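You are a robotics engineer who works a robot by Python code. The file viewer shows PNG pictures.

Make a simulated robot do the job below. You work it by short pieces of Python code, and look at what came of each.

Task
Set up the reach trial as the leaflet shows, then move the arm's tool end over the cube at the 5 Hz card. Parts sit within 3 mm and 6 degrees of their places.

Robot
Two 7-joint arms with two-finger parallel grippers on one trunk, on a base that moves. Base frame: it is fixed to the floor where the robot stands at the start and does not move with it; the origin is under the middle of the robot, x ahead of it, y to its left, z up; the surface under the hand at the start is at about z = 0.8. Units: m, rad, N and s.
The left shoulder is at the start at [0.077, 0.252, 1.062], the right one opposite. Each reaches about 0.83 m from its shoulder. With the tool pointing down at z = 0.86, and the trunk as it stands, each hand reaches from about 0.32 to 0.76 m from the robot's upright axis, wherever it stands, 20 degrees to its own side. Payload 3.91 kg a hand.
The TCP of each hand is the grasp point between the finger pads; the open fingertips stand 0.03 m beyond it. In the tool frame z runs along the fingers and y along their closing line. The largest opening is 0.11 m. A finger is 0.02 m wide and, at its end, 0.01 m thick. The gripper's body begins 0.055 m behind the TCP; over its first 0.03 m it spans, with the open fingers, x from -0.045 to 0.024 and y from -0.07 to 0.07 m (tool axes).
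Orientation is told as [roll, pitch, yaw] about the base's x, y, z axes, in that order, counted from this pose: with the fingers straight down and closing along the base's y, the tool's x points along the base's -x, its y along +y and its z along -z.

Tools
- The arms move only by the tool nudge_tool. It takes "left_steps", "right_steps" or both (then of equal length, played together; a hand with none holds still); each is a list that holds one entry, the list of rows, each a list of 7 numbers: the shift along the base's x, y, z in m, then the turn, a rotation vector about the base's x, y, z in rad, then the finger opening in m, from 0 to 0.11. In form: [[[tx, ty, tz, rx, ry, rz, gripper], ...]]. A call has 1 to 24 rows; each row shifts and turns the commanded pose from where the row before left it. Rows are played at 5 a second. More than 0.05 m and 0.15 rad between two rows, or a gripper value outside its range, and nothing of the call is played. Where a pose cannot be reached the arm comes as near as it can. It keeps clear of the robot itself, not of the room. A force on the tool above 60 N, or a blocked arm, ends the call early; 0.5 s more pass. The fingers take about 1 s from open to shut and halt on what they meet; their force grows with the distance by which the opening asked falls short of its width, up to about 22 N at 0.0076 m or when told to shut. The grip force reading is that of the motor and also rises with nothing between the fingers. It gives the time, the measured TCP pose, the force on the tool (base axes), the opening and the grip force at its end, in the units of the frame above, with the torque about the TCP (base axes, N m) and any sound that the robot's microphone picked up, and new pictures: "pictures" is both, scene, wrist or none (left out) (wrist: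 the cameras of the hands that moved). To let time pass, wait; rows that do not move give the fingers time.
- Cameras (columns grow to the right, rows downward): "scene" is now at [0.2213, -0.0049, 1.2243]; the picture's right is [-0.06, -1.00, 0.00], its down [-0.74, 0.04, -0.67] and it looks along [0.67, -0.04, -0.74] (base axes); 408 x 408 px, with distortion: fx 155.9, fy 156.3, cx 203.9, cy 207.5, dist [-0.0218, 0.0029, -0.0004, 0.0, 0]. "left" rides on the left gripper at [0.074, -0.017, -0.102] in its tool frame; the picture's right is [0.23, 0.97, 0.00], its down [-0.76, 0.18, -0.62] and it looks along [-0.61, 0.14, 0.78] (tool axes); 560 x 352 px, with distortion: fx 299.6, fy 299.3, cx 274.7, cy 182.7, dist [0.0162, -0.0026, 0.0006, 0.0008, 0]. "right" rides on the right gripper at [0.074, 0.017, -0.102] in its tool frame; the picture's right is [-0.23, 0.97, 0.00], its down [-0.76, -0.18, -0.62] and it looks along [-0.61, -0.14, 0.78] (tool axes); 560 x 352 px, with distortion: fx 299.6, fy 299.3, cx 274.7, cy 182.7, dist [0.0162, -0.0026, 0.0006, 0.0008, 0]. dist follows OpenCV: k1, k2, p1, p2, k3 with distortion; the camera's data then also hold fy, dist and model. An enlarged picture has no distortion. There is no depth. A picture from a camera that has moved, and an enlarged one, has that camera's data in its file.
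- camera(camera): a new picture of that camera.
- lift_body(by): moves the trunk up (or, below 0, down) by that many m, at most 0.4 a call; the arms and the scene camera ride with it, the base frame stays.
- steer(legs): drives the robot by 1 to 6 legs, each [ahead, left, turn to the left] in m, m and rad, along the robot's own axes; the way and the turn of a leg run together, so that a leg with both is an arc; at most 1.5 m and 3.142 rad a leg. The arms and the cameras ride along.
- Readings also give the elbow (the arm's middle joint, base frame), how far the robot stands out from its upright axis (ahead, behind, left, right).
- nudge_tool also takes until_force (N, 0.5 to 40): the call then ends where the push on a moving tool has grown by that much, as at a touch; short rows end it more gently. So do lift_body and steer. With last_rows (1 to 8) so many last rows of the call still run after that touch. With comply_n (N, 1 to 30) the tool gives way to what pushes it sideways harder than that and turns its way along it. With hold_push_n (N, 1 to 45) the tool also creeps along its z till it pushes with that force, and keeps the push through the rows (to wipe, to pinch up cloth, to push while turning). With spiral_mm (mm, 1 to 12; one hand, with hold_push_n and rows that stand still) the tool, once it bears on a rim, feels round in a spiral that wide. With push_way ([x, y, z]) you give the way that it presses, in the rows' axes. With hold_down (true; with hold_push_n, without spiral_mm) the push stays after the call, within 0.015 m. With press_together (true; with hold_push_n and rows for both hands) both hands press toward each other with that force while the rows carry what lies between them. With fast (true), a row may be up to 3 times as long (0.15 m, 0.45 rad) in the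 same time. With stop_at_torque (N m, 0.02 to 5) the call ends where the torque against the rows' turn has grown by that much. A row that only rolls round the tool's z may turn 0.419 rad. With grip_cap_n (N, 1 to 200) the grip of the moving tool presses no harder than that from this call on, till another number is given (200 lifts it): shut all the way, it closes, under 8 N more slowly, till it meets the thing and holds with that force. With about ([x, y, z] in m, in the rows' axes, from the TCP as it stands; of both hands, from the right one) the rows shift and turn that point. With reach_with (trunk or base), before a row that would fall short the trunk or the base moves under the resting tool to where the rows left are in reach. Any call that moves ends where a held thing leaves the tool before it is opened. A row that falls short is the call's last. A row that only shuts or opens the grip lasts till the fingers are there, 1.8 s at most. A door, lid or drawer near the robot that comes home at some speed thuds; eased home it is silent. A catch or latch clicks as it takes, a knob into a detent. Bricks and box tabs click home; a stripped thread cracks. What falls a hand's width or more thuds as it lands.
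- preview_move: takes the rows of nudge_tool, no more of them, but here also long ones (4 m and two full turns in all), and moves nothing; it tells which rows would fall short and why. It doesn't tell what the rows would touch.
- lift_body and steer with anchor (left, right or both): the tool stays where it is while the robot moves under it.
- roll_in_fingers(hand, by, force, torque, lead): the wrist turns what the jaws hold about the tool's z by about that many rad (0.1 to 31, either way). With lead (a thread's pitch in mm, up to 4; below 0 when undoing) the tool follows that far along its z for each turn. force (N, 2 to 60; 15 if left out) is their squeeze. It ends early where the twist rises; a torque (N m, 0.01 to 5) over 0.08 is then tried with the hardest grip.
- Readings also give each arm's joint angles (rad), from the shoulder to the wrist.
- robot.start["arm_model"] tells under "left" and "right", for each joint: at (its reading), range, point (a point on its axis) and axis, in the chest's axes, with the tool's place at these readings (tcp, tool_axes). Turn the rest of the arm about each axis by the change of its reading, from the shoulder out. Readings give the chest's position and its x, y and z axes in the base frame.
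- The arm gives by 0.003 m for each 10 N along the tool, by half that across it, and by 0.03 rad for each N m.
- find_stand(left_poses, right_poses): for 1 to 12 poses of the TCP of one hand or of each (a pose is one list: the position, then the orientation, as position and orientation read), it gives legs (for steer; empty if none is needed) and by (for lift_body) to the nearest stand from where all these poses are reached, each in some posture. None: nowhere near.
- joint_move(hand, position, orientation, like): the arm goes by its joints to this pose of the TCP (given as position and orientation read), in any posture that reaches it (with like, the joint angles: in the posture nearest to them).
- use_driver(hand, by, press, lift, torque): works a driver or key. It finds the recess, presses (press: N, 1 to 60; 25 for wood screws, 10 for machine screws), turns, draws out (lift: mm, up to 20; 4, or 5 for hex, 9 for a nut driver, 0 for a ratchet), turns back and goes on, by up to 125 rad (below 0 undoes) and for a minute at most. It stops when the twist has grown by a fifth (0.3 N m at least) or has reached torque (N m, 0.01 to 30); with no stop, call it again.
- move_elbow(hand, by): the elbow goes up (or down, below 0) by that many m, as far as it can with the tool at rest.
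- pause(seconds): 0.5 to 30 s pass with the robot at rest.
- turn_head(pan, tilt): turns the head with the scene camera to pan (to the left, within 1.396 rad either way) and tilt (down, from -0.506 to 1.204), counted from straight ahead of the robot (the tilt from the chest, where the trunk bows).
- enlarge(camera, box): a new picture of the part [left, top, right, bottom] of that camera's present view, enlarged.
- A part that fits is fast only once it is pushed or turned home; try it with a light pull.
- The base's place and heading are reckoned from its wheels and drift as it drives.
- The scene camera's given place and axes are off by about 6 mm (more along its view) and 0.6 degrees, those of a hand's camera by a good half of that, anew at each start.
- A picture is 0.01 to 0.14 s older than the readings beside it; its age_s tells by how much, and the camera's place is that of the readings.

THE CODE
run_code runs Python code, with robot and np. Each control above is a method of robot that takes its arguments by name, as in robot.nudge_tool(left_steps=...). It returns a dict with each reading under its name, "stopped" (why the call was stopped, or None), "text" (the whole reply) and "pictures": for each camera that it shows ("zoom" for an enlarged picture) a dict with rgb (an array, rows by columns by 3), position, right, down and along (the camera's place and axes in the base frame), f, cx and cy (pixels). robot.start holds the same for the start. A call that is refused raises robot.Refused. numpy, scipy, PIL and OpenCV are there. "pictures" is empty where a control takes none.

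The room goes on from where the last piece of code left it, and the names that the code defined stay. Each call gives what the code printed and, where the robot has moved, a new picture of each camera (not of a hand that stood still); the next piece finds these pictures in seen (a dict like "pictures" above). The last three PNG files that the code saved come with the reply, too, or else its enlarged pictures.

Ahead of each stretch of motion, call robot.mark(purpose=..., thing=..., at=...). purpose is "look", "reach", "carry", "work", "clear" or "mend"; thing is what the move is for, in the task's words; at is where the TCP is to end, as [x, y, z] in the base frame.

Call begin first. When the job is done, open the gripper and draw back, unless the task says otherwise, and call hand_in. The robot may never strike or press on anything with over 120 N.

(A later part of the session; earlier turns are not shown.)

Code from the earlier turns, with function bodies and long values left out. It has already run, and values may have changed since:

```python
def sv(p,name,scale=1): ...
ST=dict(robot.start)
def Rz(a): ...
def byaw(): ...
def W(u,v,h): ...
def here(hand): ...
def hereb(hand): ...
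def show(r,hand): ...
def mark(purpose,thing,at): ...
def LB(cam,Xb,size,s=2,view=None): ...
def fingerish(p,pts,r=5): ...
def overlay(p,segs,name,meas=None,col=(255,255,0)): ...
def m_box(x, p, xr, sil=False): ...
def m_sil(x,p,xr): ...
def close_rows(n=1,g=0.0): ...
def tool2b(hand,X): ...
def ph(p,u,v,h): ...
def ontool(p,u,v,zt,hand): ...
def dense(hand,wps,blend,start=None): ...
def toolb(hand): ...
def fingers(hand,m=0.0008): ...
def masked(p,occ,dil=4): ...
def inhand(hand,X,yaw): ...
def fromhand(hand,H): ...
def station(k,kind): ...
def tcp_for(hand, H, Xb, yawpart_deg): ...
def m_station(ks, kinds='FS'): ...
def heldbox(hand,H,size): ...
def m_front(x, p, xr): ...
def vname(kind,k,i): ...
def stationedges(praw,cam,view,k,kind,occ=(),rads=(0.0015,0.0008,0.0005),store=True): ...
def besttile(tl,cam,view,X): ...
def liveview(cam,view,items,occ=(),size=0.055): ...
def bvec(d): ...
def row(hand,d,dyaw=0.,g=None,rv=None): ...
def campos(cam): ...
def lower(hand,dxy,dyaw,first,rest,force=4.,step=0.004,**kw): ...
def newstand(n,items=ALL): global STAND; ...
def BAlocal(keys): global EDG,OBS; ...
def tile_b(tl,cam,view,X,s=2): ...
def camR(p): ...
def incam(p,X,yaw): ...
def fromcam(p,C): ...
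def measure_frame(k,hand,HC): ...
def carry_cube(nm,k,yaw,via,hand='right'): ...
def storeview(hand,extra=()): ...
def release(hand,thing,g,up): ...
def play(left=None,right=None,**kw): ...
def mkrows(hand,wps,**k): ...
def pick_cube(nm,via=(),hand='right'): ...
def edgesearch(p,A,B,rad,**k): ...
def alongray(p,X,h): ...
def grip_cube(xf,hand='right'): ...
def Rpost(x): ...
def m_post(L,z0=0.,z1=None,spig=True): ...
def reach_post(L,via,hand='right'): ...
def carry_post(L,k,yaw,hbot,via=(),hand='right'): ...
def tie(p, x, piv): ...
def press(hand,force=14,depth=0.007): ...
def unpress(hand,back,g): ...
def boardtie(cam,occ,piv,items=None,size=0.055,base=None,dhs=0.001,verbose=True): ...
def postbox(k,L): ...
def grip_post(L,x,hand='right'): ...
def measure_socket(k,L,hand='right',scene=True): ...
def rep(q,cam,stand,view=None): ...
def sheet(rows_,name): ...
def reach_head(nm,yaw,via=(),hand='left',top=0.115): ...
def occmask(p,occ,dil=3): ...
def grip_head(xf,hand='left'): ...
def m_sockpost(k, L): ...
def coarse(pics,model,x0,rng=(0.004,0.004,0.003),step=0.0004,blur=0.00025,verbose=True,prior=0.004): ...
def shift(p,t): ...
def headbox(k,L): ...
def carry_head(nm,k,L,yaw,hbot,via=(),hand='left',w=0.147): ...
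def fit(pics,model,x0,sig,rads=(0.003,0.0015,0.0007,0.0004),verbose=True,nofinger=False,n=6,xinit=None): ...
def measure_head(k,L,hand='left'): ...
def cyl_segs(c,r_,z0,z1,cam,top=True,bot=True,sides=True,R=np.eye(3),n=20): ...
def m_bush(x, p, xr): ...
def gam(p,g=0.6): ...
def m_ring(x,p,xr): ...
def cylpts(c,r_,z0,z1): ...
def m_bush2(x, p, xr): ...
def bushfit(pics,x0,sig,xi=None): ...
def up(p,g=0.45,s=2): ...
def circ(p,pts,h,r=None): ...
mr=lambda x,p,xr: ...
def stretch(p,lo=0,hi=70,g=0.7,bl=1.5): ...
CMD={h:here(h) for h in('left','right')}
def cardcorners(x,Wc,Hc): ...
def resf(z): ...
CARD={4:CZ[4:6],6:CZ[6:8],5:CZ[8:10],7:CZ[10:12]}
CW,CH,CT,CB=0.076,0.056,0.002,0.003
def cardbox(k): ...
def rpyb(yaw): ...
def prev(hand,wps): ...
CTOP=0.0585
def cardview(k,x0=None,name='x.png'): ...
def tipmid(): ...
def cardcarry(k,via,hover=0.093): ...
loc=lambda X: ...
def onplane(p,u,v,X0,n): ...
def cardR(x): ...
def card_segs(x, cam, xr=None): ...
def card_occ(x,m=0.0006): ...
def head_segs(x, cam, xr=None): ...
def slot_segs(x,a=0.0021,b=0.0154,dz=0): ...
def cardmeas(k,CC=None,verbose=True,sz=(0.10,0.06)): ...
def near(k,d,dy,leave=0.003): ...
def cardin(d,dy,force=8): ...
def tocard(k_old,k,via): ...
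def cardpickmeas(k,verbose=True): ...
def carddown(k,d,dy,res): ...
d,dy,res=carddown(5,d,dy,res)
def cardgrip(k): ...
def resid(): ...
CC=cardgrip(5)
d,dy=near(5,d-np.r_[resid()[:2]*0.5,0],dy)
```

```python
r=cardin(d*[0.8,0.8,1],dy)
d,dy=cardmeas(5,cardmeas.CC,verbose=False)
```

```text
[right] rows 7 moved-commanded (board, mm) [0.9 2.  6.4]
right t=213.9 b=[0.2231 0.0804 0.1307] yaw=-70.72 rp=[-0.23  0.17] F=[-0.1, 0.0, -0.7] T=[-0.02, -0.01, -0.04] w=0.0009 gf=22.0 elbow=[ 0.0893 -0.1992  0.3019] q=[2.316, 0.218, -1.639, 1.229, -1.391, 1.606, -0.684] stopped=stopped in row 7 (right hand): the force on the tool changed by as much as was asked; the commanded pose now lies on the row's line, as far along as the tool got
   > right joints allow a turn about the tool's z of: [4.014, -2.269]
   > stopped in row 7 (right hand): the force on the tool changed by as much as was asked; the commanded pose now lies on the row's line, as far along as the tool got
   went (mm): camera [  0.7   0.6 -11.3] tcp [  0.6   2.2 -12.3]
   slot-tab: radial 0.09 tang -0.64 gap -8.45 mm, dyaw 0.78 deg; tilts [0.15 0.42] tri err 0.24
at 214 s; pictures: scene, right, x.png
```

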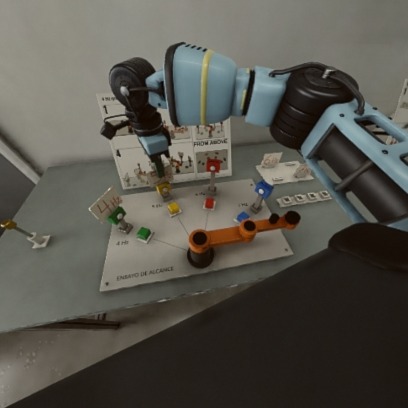

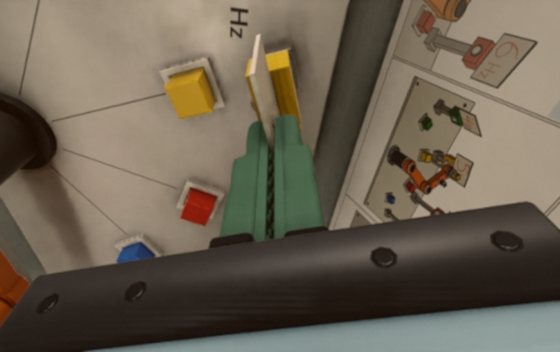

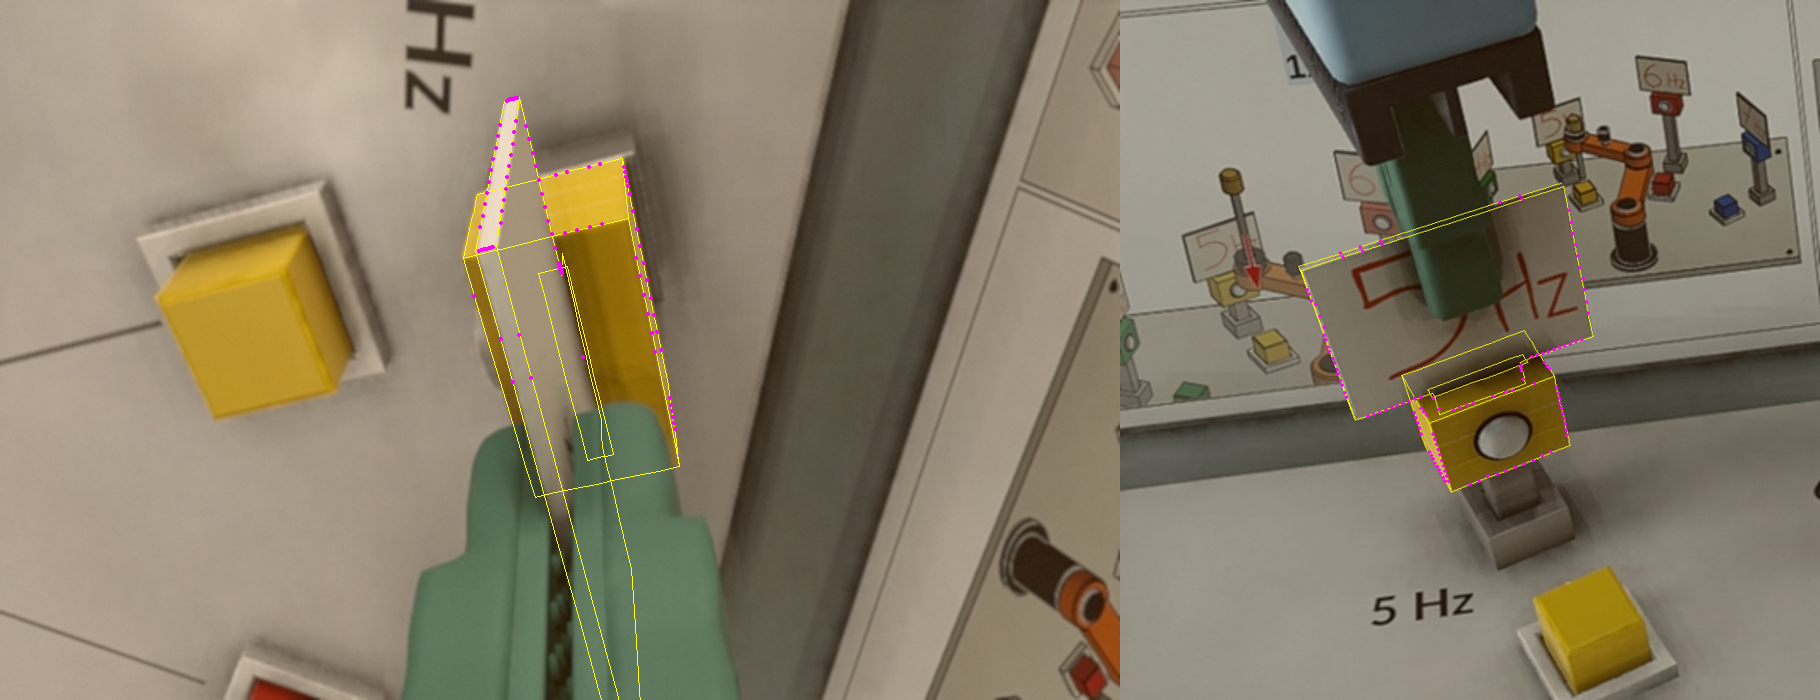

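```python
rows,n0=tocard(5,6,[(0.228,0.0,0.20,-74),(0.262,-0.16,0.20,-82),(0.315,-0.31,0.17,-89)])
mark('reach','6 Hz card',W(*CARD[6],CTOP+0.008))
r=play(right=rows); show(r,'right')
d,dy,res=cardpickmeas(6)
c,a=station(5,'S'); sv(gam(LB('scene',np.r_[c,0.07],0.08,2),0.8),'y.png')
```

```text
[right] rows 1 moved-commanded (board, mm) [-0.9  0.1 -2.2]
15 2
   [right] rows 15 moved-commanded (board, mm) [-0.6 -2.4  0.4]
right t=217.9 b=[ 0.3274 -0.3529  0.0967] yaw=-90.09 rp=[-0.06  0.  ] F=[-0.5, -0.2, -0.3] T=[0.0, -0.03, 0.0] w=0.0201 gf=0.1 elbow=[ 0.0281 -0.4249  0.273 ] q=[2.241, 0.948, -1.641, 1.077, -1.522, 1.62, -1.225] stopped=None
   > right joints allow a turn about the tool's z of: [4.189, -1.745]
   coarse [-2.4  0.8  0. ] score 0.607 median 0.378 n 60
fit [ 0.326  -0.3504  0.0036  0.0027  0.002   0.076   0.056 ] n 78 med|r| mm 0.084 inl 69
   card - tips (mm) [ -0.69   2.65 -30.28] dyaw 0.15 residual [0.5 0.9 1.2]
at 218 s; pictures: scene, right, x.png, y.png
```

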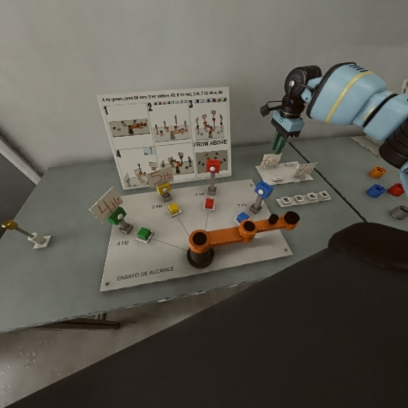

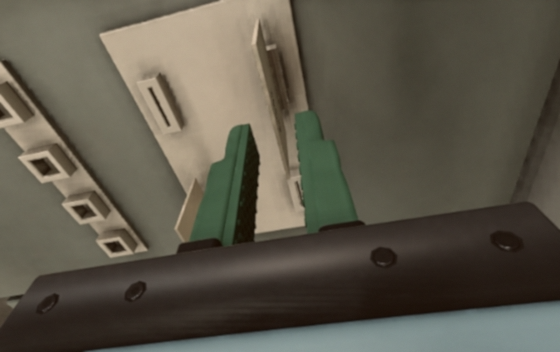

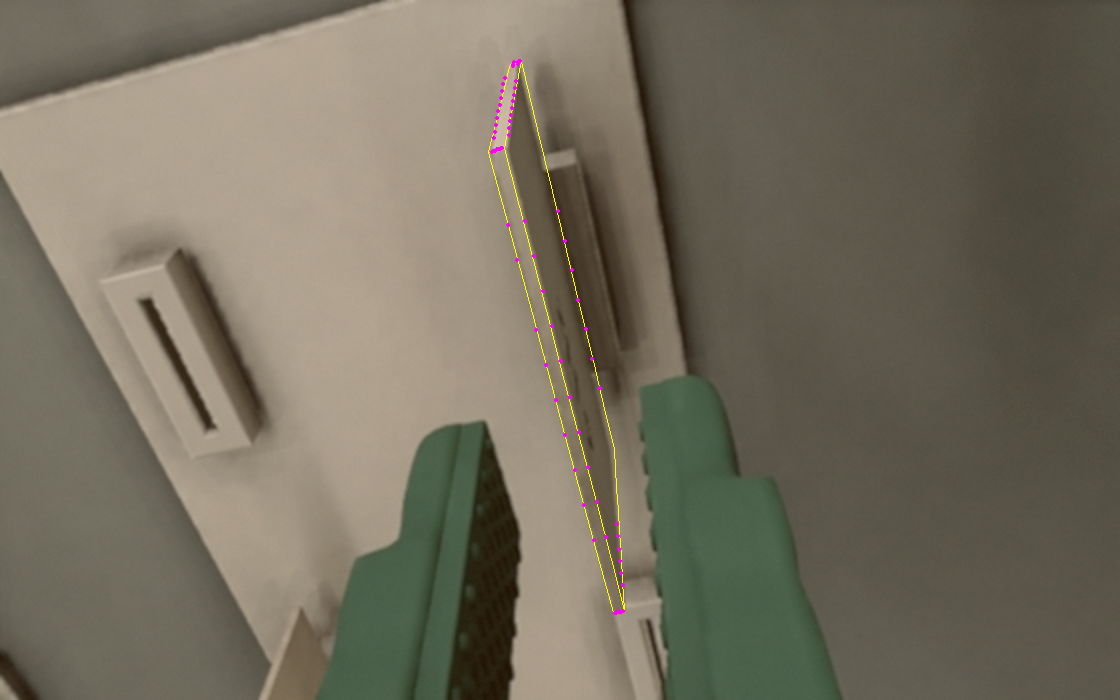

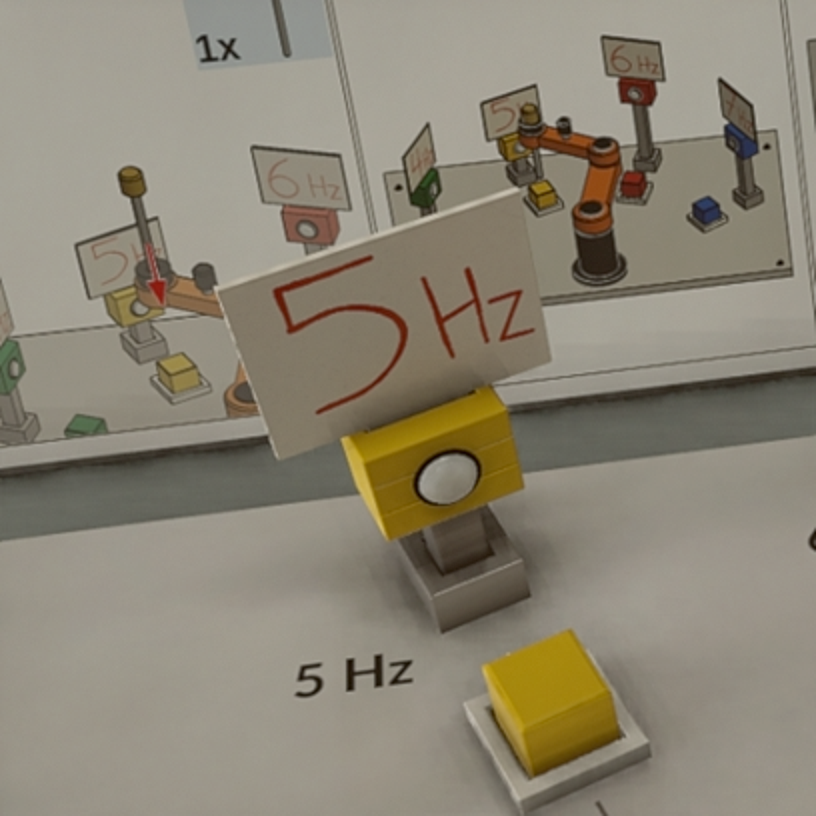

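```python
d,dy,res=carddown(6,d,dy,res*[0.5,1,1])
```

```text
[right] rows 4 moved-commanded (board, mm) [1.3 1.3 1.4]
right t=219.6 b=[ 0.3278 -0.3497  0.0678] yaw=-90.09 rp=[-0.06  0.  ] F=[-0.4, 0.1, 0.0] T=[-0.02, 0.01, 0.0] w=0.0201 gf=0.0 elbow=[ 0.0279 -0.4281  0.2643] q=[2.244, 0.949, -1.719, 1.093, -1.485, 1.545, -1.215] stopped=None
   > right joints allow a turn about the tool's z of: [4.189, -1.745]
   went (mm): camera [  1.1   3.6 -28.6] tcp [  0.4   3.2 -28.9]
   card - tips (mm) [-1.37 -0.96 -3.81] dyaw -0.1 residual [-0.5 -0.3 -0.1]
at 220 s; pictures: scene, right, x.png
```

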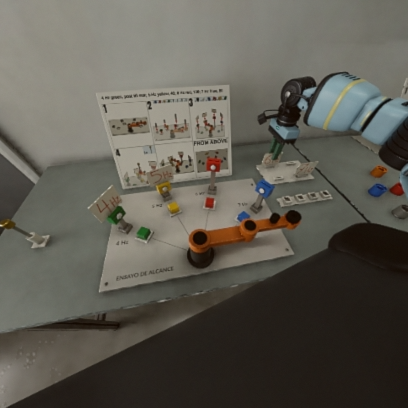

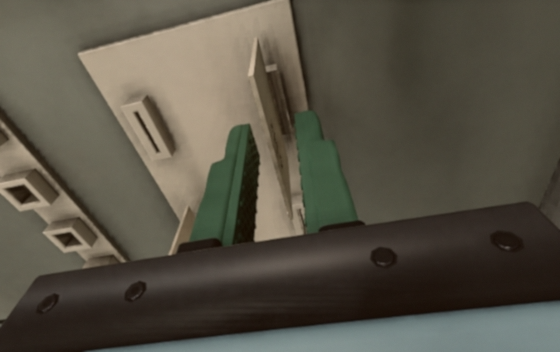

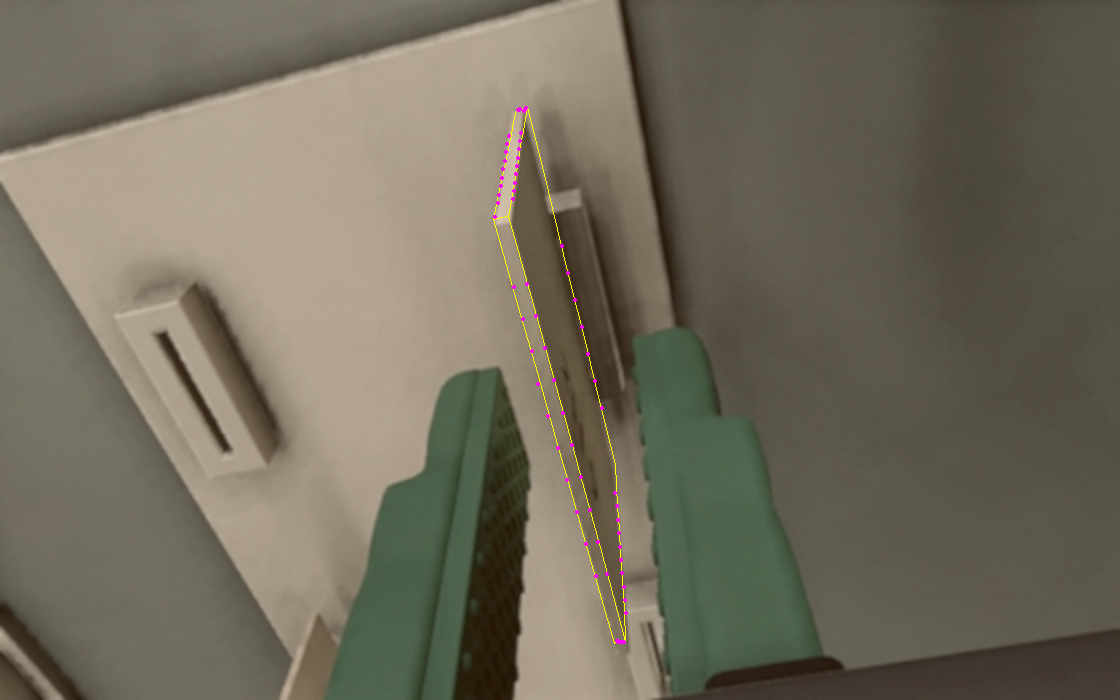

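```python
r=play(right=[row('right',(-0.0011,-0.0003,-0.002))]); show(r,'right')
d,dy,res=cardpickmeas(6,False)
if abs(d[0])<0.0008:
    CC=cardgrip(6)
    r=cardcarry(6,[(0.295,-0.27,0.215,-96),(0.24,-0.13,0.243,-107)],hover=0.086)
    d,dy=cardmeas(6,CC); print('residual',np.round(resid()*1e3,1))
```

```text
[right] rows 1 moved-commanded (board, mm) [-1.1  0.6 -0.1]
right t=220.1 b=[ 0.3256 -0.3494  0.0657] yaw=-90.09 rp=[0.06 0.  ] F=[0.2, 0.2, -0.1] T=[0.02, -0.02, 0.02] w=0.0201 gf=0.1 elbow=[ 0.0269 -0.4286  0.2644] q=[2.243, 0.956, -1.719, 1.105, -1.487, 1.541, -1.21] stopped=None
   > right joints allow a turn about the tool's z of: [4.189, -1.745]
   card - tips (mm) [ 0.35 -1.01 -2.44] dyaw -0.02 residual [ 0.6 -0.9  0. ]
   [right] rows 1 moved-commanded (board, mm) [-0.4  0.1 -0.2]
right t=220.7 b=[ 0.3251 -0.3493  0.0655] yaw=-89.74 rp=[-0.06  0.11] F=[0.2, -1.0, 0.4] T=[-0.02, -0.04, -0.01] w=0.0012 gf=22.0 elbow=[ 0.0264 -0.4314  0.2658] q=[2.243, 0.96, -1.719, 1.11, -1.489, 1.541, -1.216] stopped=None
   > right joints allow a turn about the tool's z of: [4.189, -1.745]
fit [ 0.3253 -0.3498  0.0016 -0.0033  0.002   0.076   0.056 ] n 39 med|r| mm 0.020 inl 36
   [right] rows 3 moved-commanded (board, mm) [ 1.  -1.4  0.1]
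right t=221.7 b=[ 0.3262 -0.3507  0.0796] yaw=-89.63 rp=[0.06 0.11] F=[0.1, 0.8, -1.0] T=[0.0, -0.01, -0.01] w=0.0011 gf=22.2 elbow=[ 0.0273 -0.4298  0.2676] q=[2.265, 0.956, -1.71, 1.105, -1.489, 1.571, -1.218] stopped=None
   > right joints allow a turn about the tool's z of: [4.189, -1.745]
12
   [right] rows 12 moved-commanded (board, mm) [-2.2  2.  -0. ]
right t=224.5 b=[ 0.2188 -0.0788  0.2159] yaw=-109.74 rp=[ 0.23 -0.11] F=[-0.1, 0.3, 0.2] T=[-0.01, -0.01, 0.03] w=0.0011 gf=22.2 elbow=[ 0.0624 -0.3374  0.3462] q=[2.473, 0.63, -1.609, 1.524, -1.304, 1.747, -0.101] stopped=None
   > right joints allow a turn about the tool's z of: [3.142, -2.793]
   R alone: head-card (radial,tang,up) mm [  2.14  -0.73 -25.2 ] dyaw -0.97
   S alone: head-card (radial,tang,up) mm [  2.28  -0.58 -24.43] dyaw 0.36
fit [ 0.2187 -0.0796  0.155  -0.3377 -0.0032 -0.0007  0.2205 -0.081   0.1305
 -0.3515  0.0013  0.0003 -0.0008] n 271 med|r| mm 0.061 inl 252
   slot-tab: radial 2.19 tang -0.60 gap 15.52 mm, dyaw -0.79 deg; tilts [-0.19 -0.04] tri err 0.1
residual [ 1.5 -1.2  0.1]
at 225 s; pictures: scene, right, x.png
```

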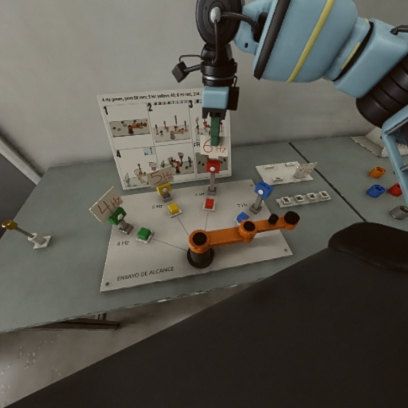

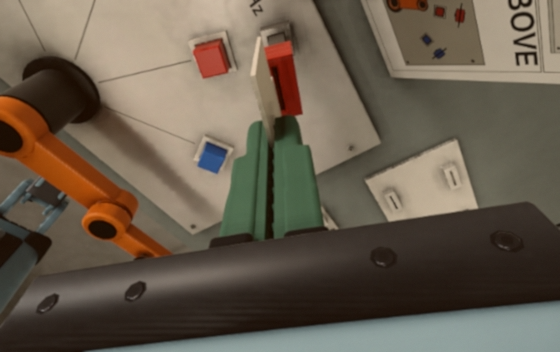

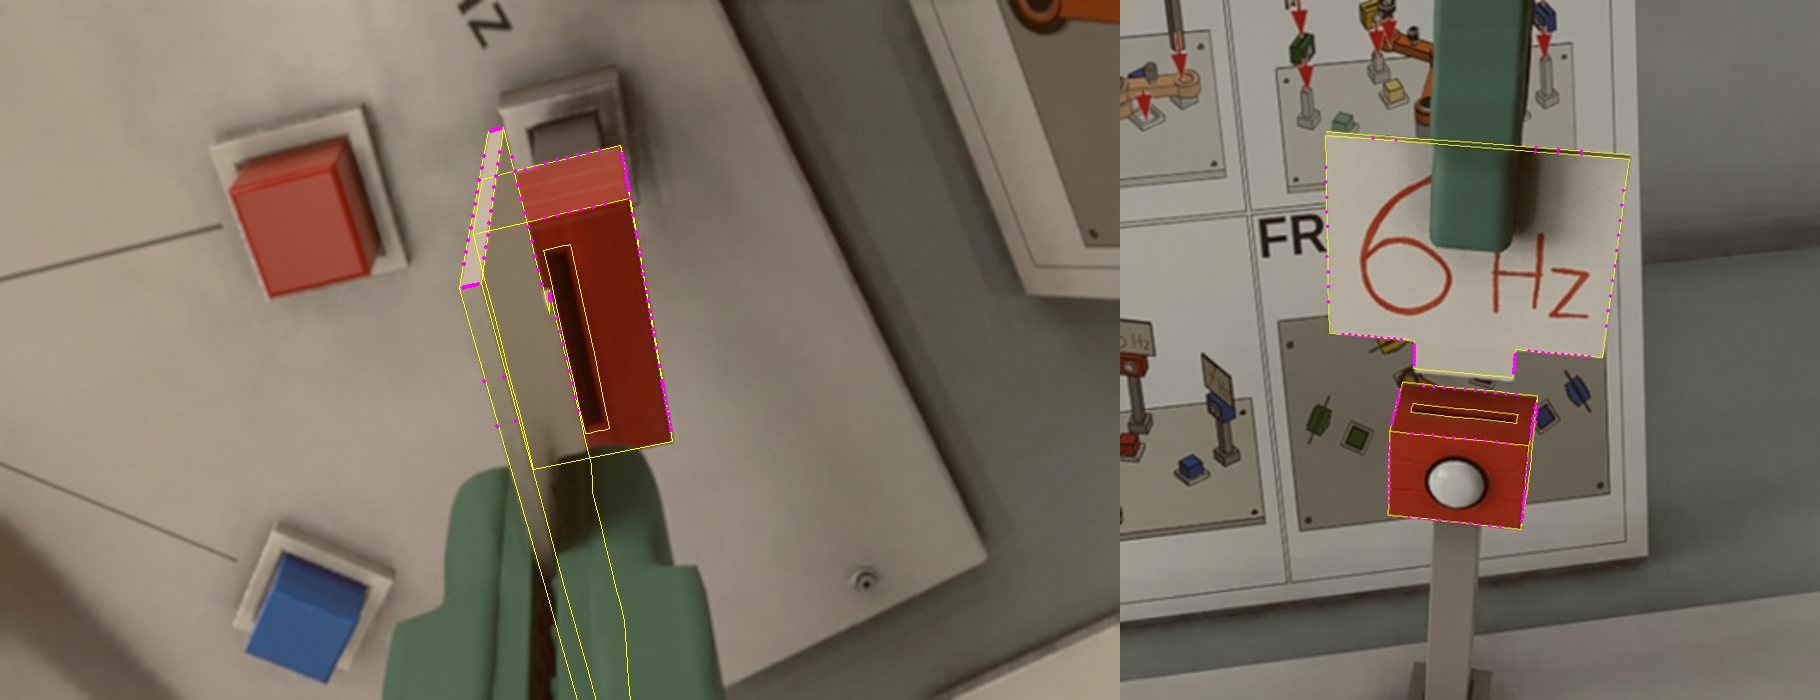

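```python
d,dy=near(6,d-np.r_[resid()[:2]*0.6,0],dy*0.8); print('residual',np.round(resid()*1e3,1))
```

```text
[right] rows 3 moved-commanded (board, mm) [ 2.9 -1.2  0.7]
right t=225.4 b=[ 0.2226 -0.0806  0.2041] yaw=-110.71 rp=[ 0.17 -0.06] F=[0.3, 0.2, 0.6] T=[0.02, 0.01, -0.05] w=0.0011 gf=22.4 elbow=[ 0.0639 -0.3418  0.3383] q=[2.454, 0.641, -1.616, 1.534, -1.321, 1.726, -0.089] stopped=None
   > right joints allow a turn about the tool's z of: [3.142, -2.793]
   slot-tab: radial -0.14 tang 0.02 gap 3.16 mm, dyaw 0.62 deg; tilts [-0.23 -0.09] tri err 0.24
residual [-0.9 -0.  -0.5]
at 225 s; pictures: scene, right, x.png
```

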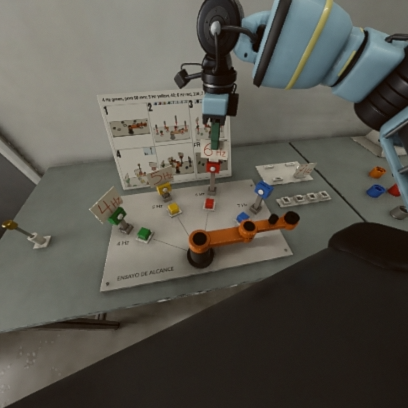

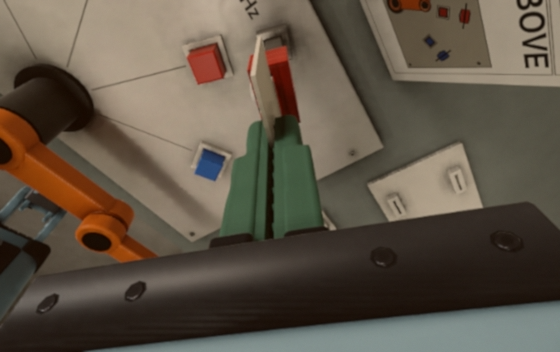

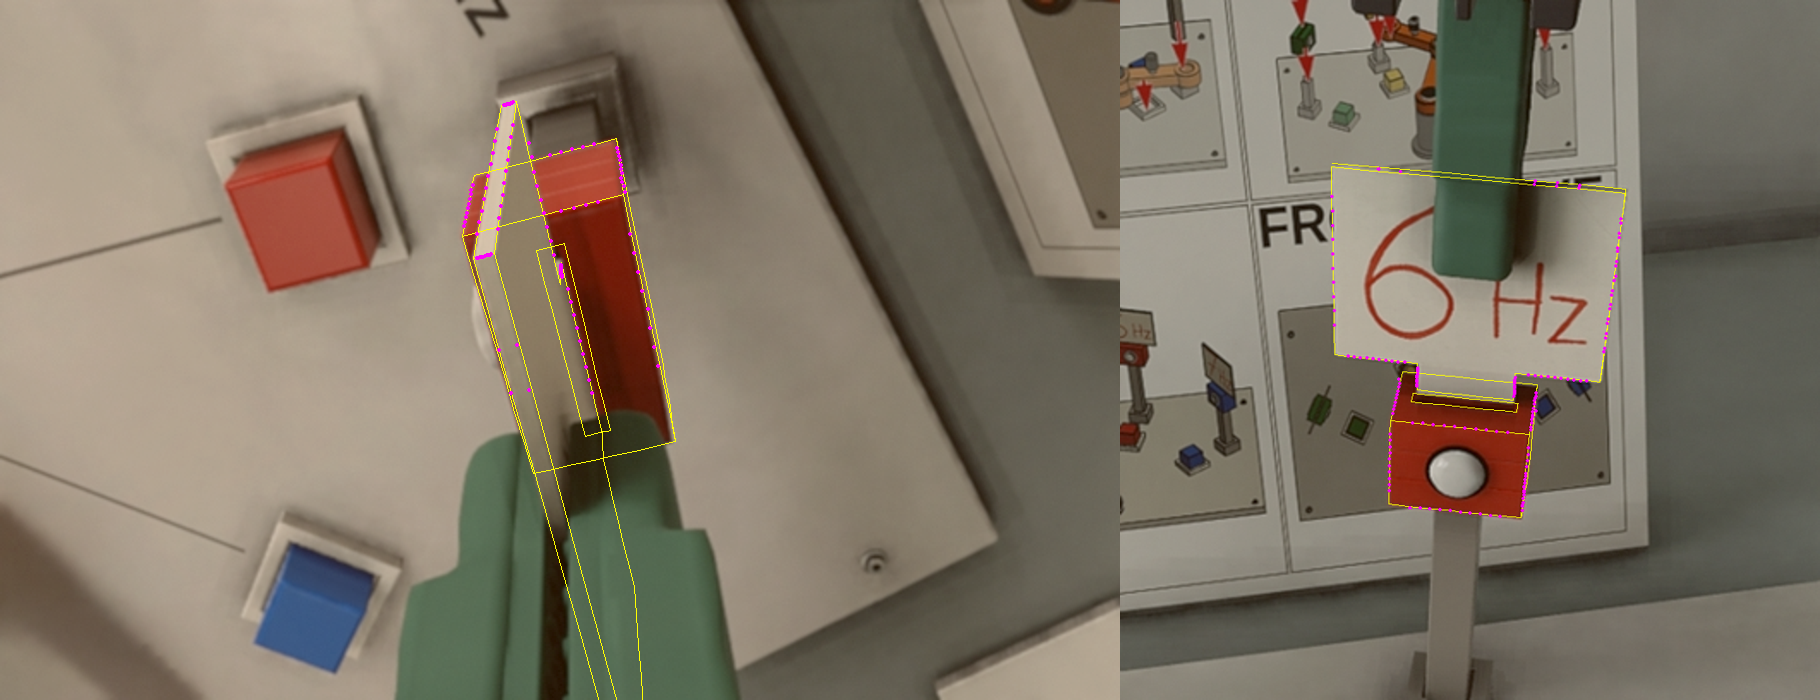

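```python
r=cardin(d*[0.5,0.5,1],dy*0.5)
d,dy=cardmeas(6,cardmeas.CC,verbose=False)
```

```text
[right] rows 7 moved-commanded (board, mm) [-0.8 -0.3  5.7]
right t=227.6 b=[ 0.2217 -0.0808  0.1916] yaw=-110.60 rp=[0.17 0.06] F=[-0.1, 0.4, 0.0] T=[0.03, -0.01, -0.01] w=0.0011 gf=22.3 elbow=[ 0.0647 -0.3389  0.3347] q=[2.433, 0.648, -1.618, 1.55, -1.335, 1.71, -0.084] stopped=stopped in row 7 (right hand): the force on the tool changed by as much as was asked; the commanded pose now lies on the row's line, as far along as the tool got
   > right joints allow a turn about the tool's z of: [3.142, -2.793]
   > stopped in row 7 (right hand): the force on the tool changed by as much as was asked; the commanded pose now lies on the row's line, as far along as the tool got
   went (mm): camera [  1.3  -0.6 -11.3] tcp [ -0.9  -0.3 -12.5]
   slot-tab: radial 0.38 tang 0.25 gap -8.24 mm, dyaw 0.65 deg; tilts [-0.02 -0.  ] tri err 0.08
at 228 s; pictures: scene, right, x.png
```

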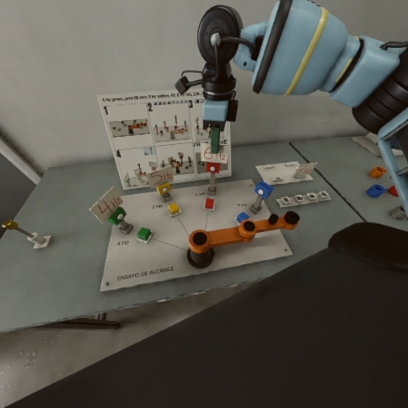

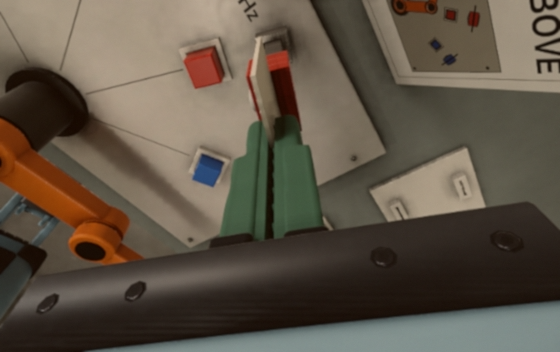

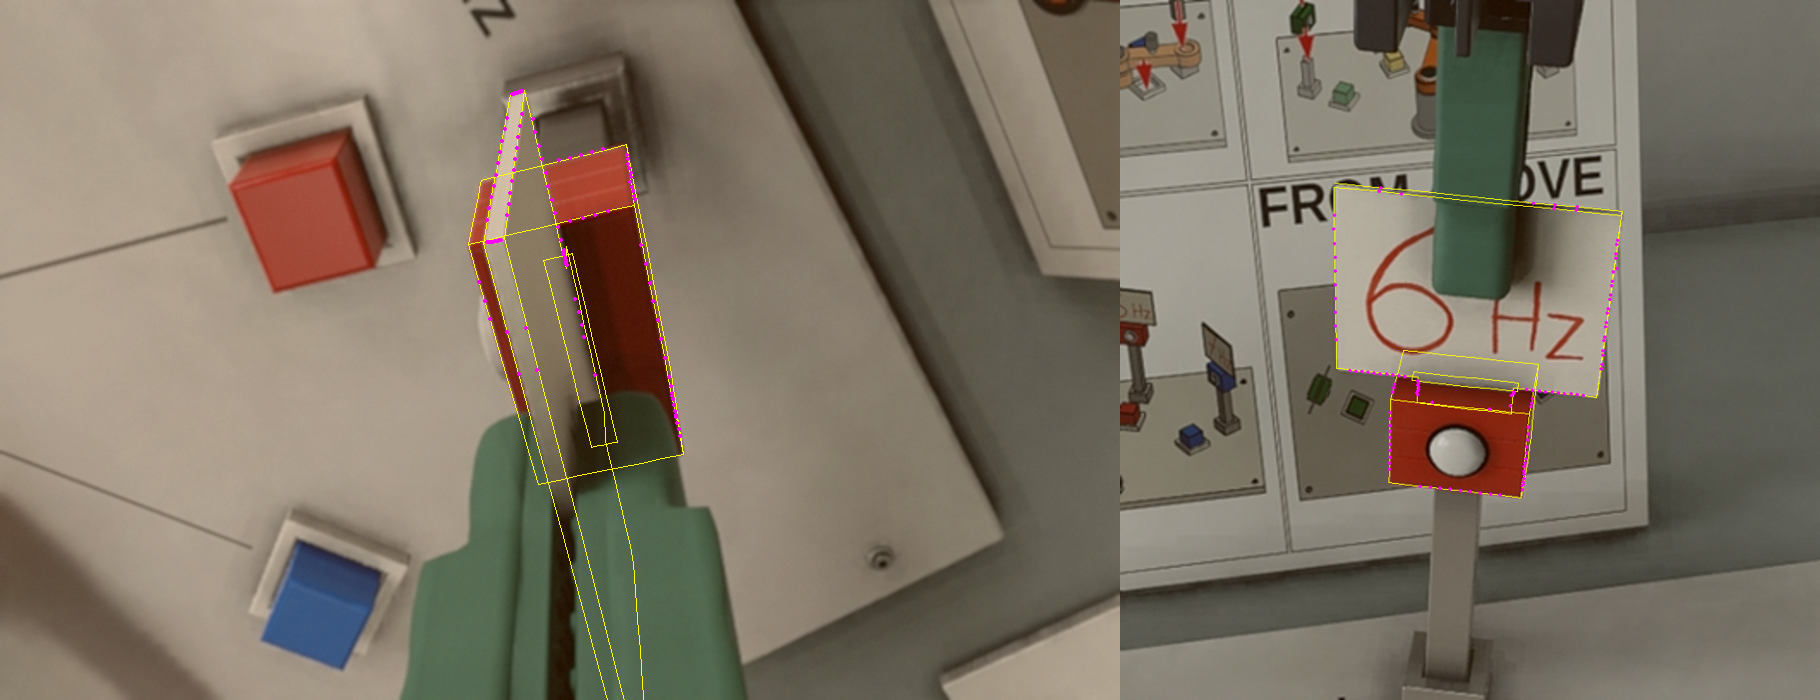

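```python
rows,n0=tocard(6,7,[(0.222,-0.20,0.236,-104),(0.24,-0.39,0.18,-92)])
mark('reach','7 Hz card',W(*CARD[7],CTOP+0.008))
r=play(right=rows); show(r,'right')
d,dy,res=cardpickmeas(7)
c,a=station(6,'S'); sv(gam(LB('scene',np.r_[c,0.11],0.09,2),0.8),'y.png')
```

```text
[right] rows 1 moved-commanded (board, mm) [-0.   0.1 -1.1]
13 2
   [right] rows 13 moved-commanded (board, mm) [ 1.   1.7 -1. ]
right t=231.1 b=[ 0.2474 -0.4498  0.0964] yaw=-89.91 rp=[-0.11  0.29] F=[-0.2, -0.5, 0.7] T=[-0.02, 0.03, 0.03] w=0.02 gf=0.0 elbow=[-0.0565 -0.508   0.2655] q=[2.272, 1.299, -1.639, 1.363, -1.543, 1.644, -1.292] stopped=None
   > right joints allow a turn about the tool's z of: [4.189, -1.571]
   coarse [-1.6  0.4  0. ] score 0.527 median 0.311 n 61
fit [ 0.2449 -0.4504  0.0039 -0.0042  0.002   0.076   0.056 ] n 70 med|r| mm 0.120 inl 60
   card - tips (mm) [ -1.67  -0.12 -30.04] dyaw -0.56 residual [-0.8 -1.1  1.5]
at 231 s; pictures: scene, right, x.png, y.png
```

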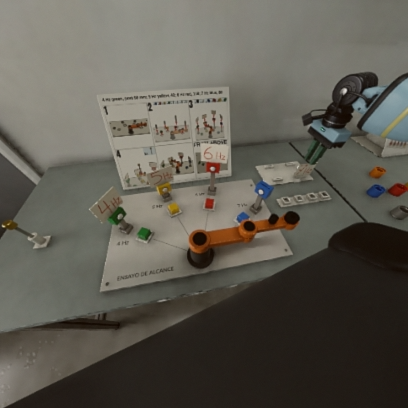

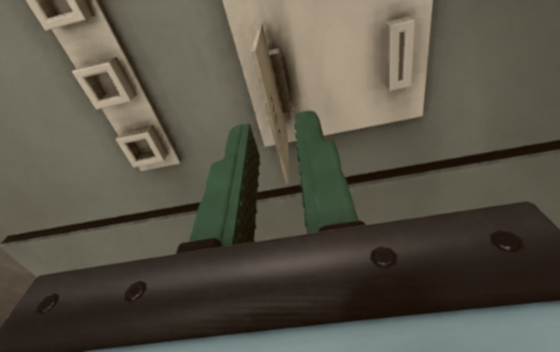

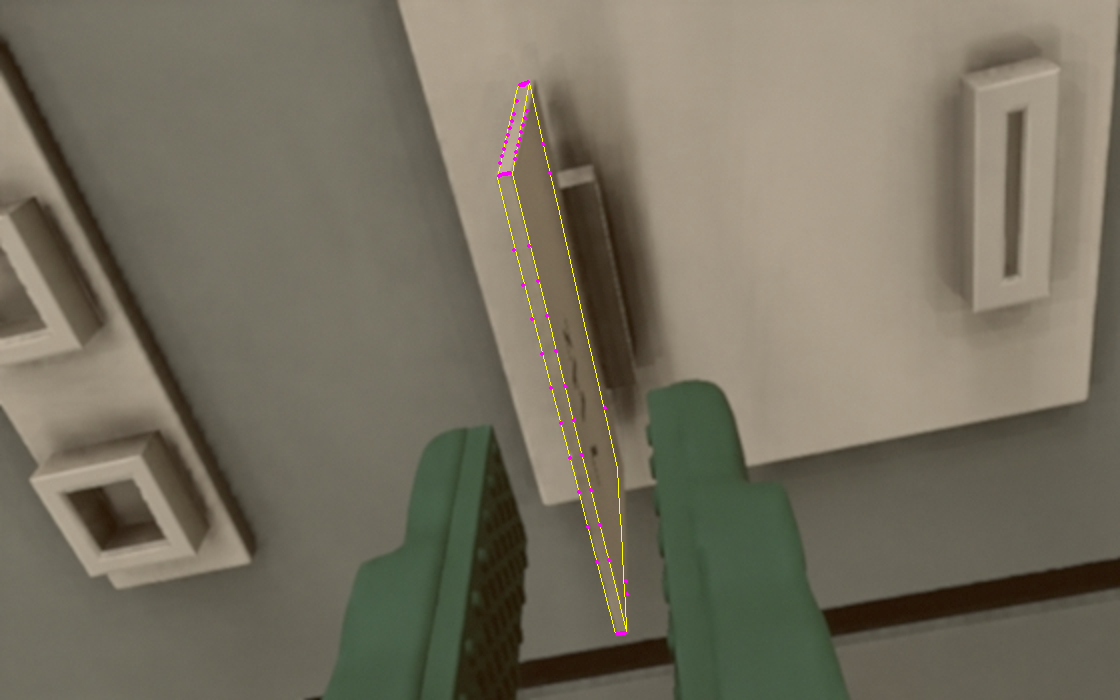

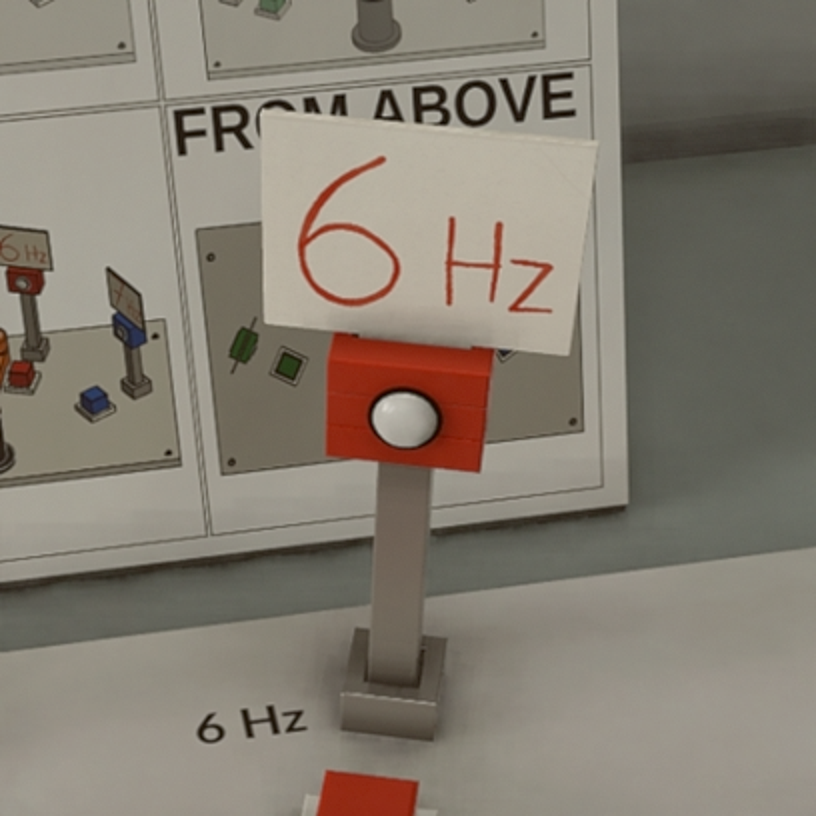

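```python
d,dy,res=carddown(7,d-[0,0,0.001],dy*0.6,res*[0.5,1,1])
if abs(d[0])<0.0009:
    CC=cardgrip(7)
    r=cardcarry(7,[(0.20,-0.35,0.205,-115),(0.135,-0.235,0.222,-144)],hover=0.087)
    d,dy=cardmeas(7,CC); print('residual',np.round(resid()*1e3,1))
```

```text
[right] rows 4 moved-commanded (board, mm) [-2.2 -2.2  1.3]
right t=232.8 b=[ 0.2439 -0.4512  0.0667] yaw=-90.43 rp=[-0.11  0.23] F=[-0.3, -0.4, -1.4] T=[0.01, -0.02, 0.05] w=0.02 gf=0.1 elbow=[-0.058  -0.5091  0.2599] q=[2.215, 1.309, -1.672, 1.379, -1.541, 1.559, -1.279] stopped=None
   > right joints allow a turn about the tool's z of: [4.189, -1.571]
   went (mm): camera [ -1.9  -0.5 -31.2] tcp [ -3.5  -1.4 -29.7]
   card - tips (mm) [0.98 0.82 0.74] dyaw 0.16 residual [1.  0.7 0.1]
at 233 s; pictures: scene, right, x.png
```

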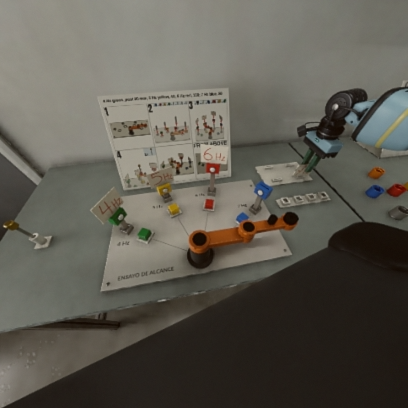

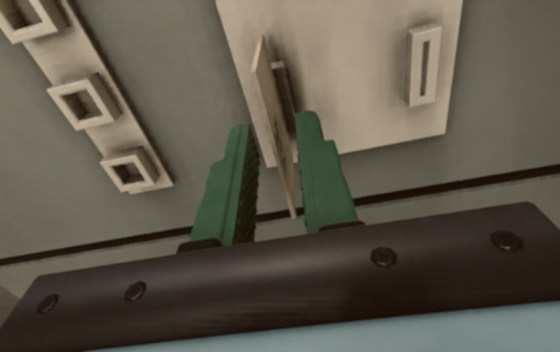

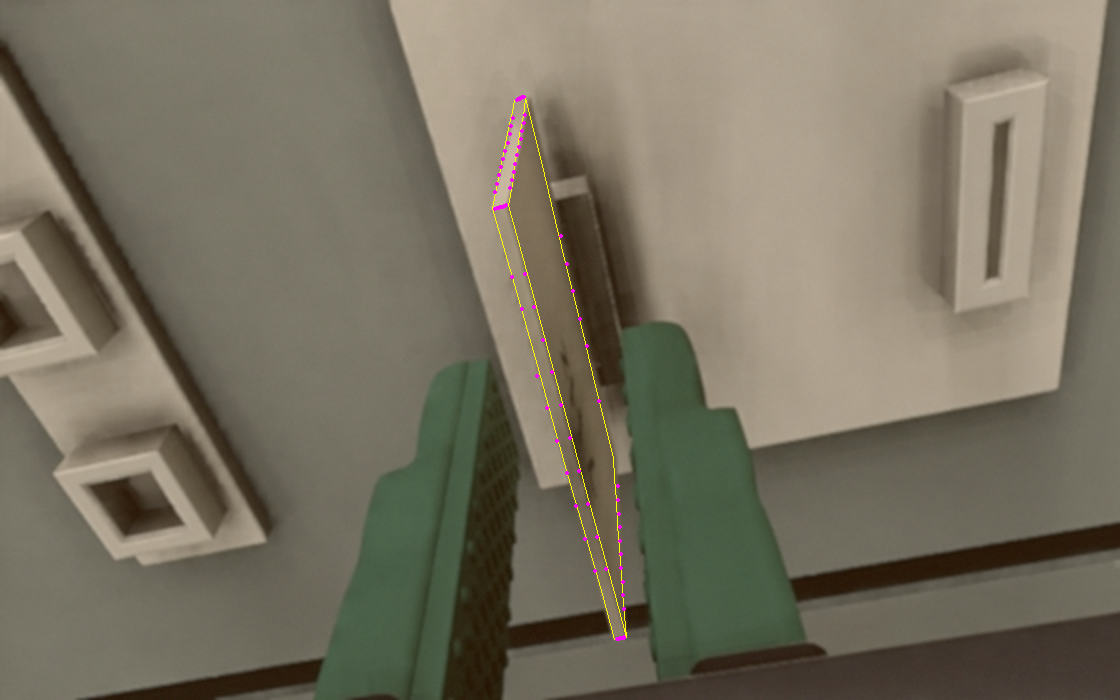

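```python
CC=cardgrip(7)
r=cardcarry(7,[(0.20,-0.35,0.205,-115),(0.135,-0.235,0.222,-144)],hover=0.087)
d,dy=cardmeas(7,CC); print('residual',np.round(resid()*1e3,1))
```

```text
[right] rows 1 moved-commanded (board, mm) [ 1.9 -0.4  0.3]
right t=233.4 b=[ 0.2458 -0.4516  0.067 ] yaw=-90.37 rp=[0.17 0.23] F=[2.1, -1.0, 0.6] T=[-0.03, -0.18, 0.04] w=0.0012 gf=22.7 elbow=[-0.058  -0.5091  0.2599] q=[2.215, 1.309, -1.67, 1.379, -1.543, 1.555, -1.279] stopped=None
   > right joints allow a turn about the tool's z of: [4.189, -1.571]
fit [ 0.2451 -0.451   0.004  -0.005   0.002   0.076   0.056 ] n 50 med|r| mm 0.075 inl 44
   [right] rows 3 moved-commanded (board, mm) [-1.9  0.7  0.5]
right t=234.6 b=[ 0.2439 -0.4509  0.0815] yaw=-90.37 rp=[0.   0.23] F=[0.1, 0.1, -0.4] T=[-0.02, 0.01, 0.03] w=0.0008 gf=22.6 elbow=[-0.06   -0.5067  0.2637] q=[2.236, 1.307, -1.653, 1.377, -1.543, 1.597, -1.279] stopped=None
   > right joints allow a turn about the tool's z of: [4.189, -1.571]
13
   [right] rows 13 moved-commanded (board, mm) [-0.6  0.3 -1.4]
right t=237.6 b=[ 0.1164 -0.2037  0.1961] yaw=-150.02 rp=[ 0.06 -0.23] F=[-0.2, 0.1, 0.0] T=[0.0, 0.02, 0.01] w=0.0008 gf=22.1 elbow=[-0.0214 -0.4716  0.3183] q=[2.527, 1.112, -1.606, 2.063, -1.26, 1.772, 0.67] stopped=None
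   > right joints allow a turn about the tool's z of: [2.269, -3.665]
   R alone: head-card (radial,tang,up) mm [ -0.03  -0.08 -25.07] dyaw -1.29
   S alone: head-card (radial,tang,up) mm [ -0.14   0.13 -23.69] dyaw -0.1
fit [ 0.1188 -0.2048  0.1341 -1.0382 -0.004  -0.0045  0.1189 -0.2048  0.1101
 -1.057   0.0002 -0.0003 -0.0021] n 287 med|r| mm 0.081 inl 261
   slot-tab: radial 0.03 tang 0.16 gap 15.03 mm, dyaw -1.07 deg; tilts [-0.23 -0.26] tri err 0.09
residual [0.9 0.  0.6]
at 238 s; pictures: scene, right, x.png
```

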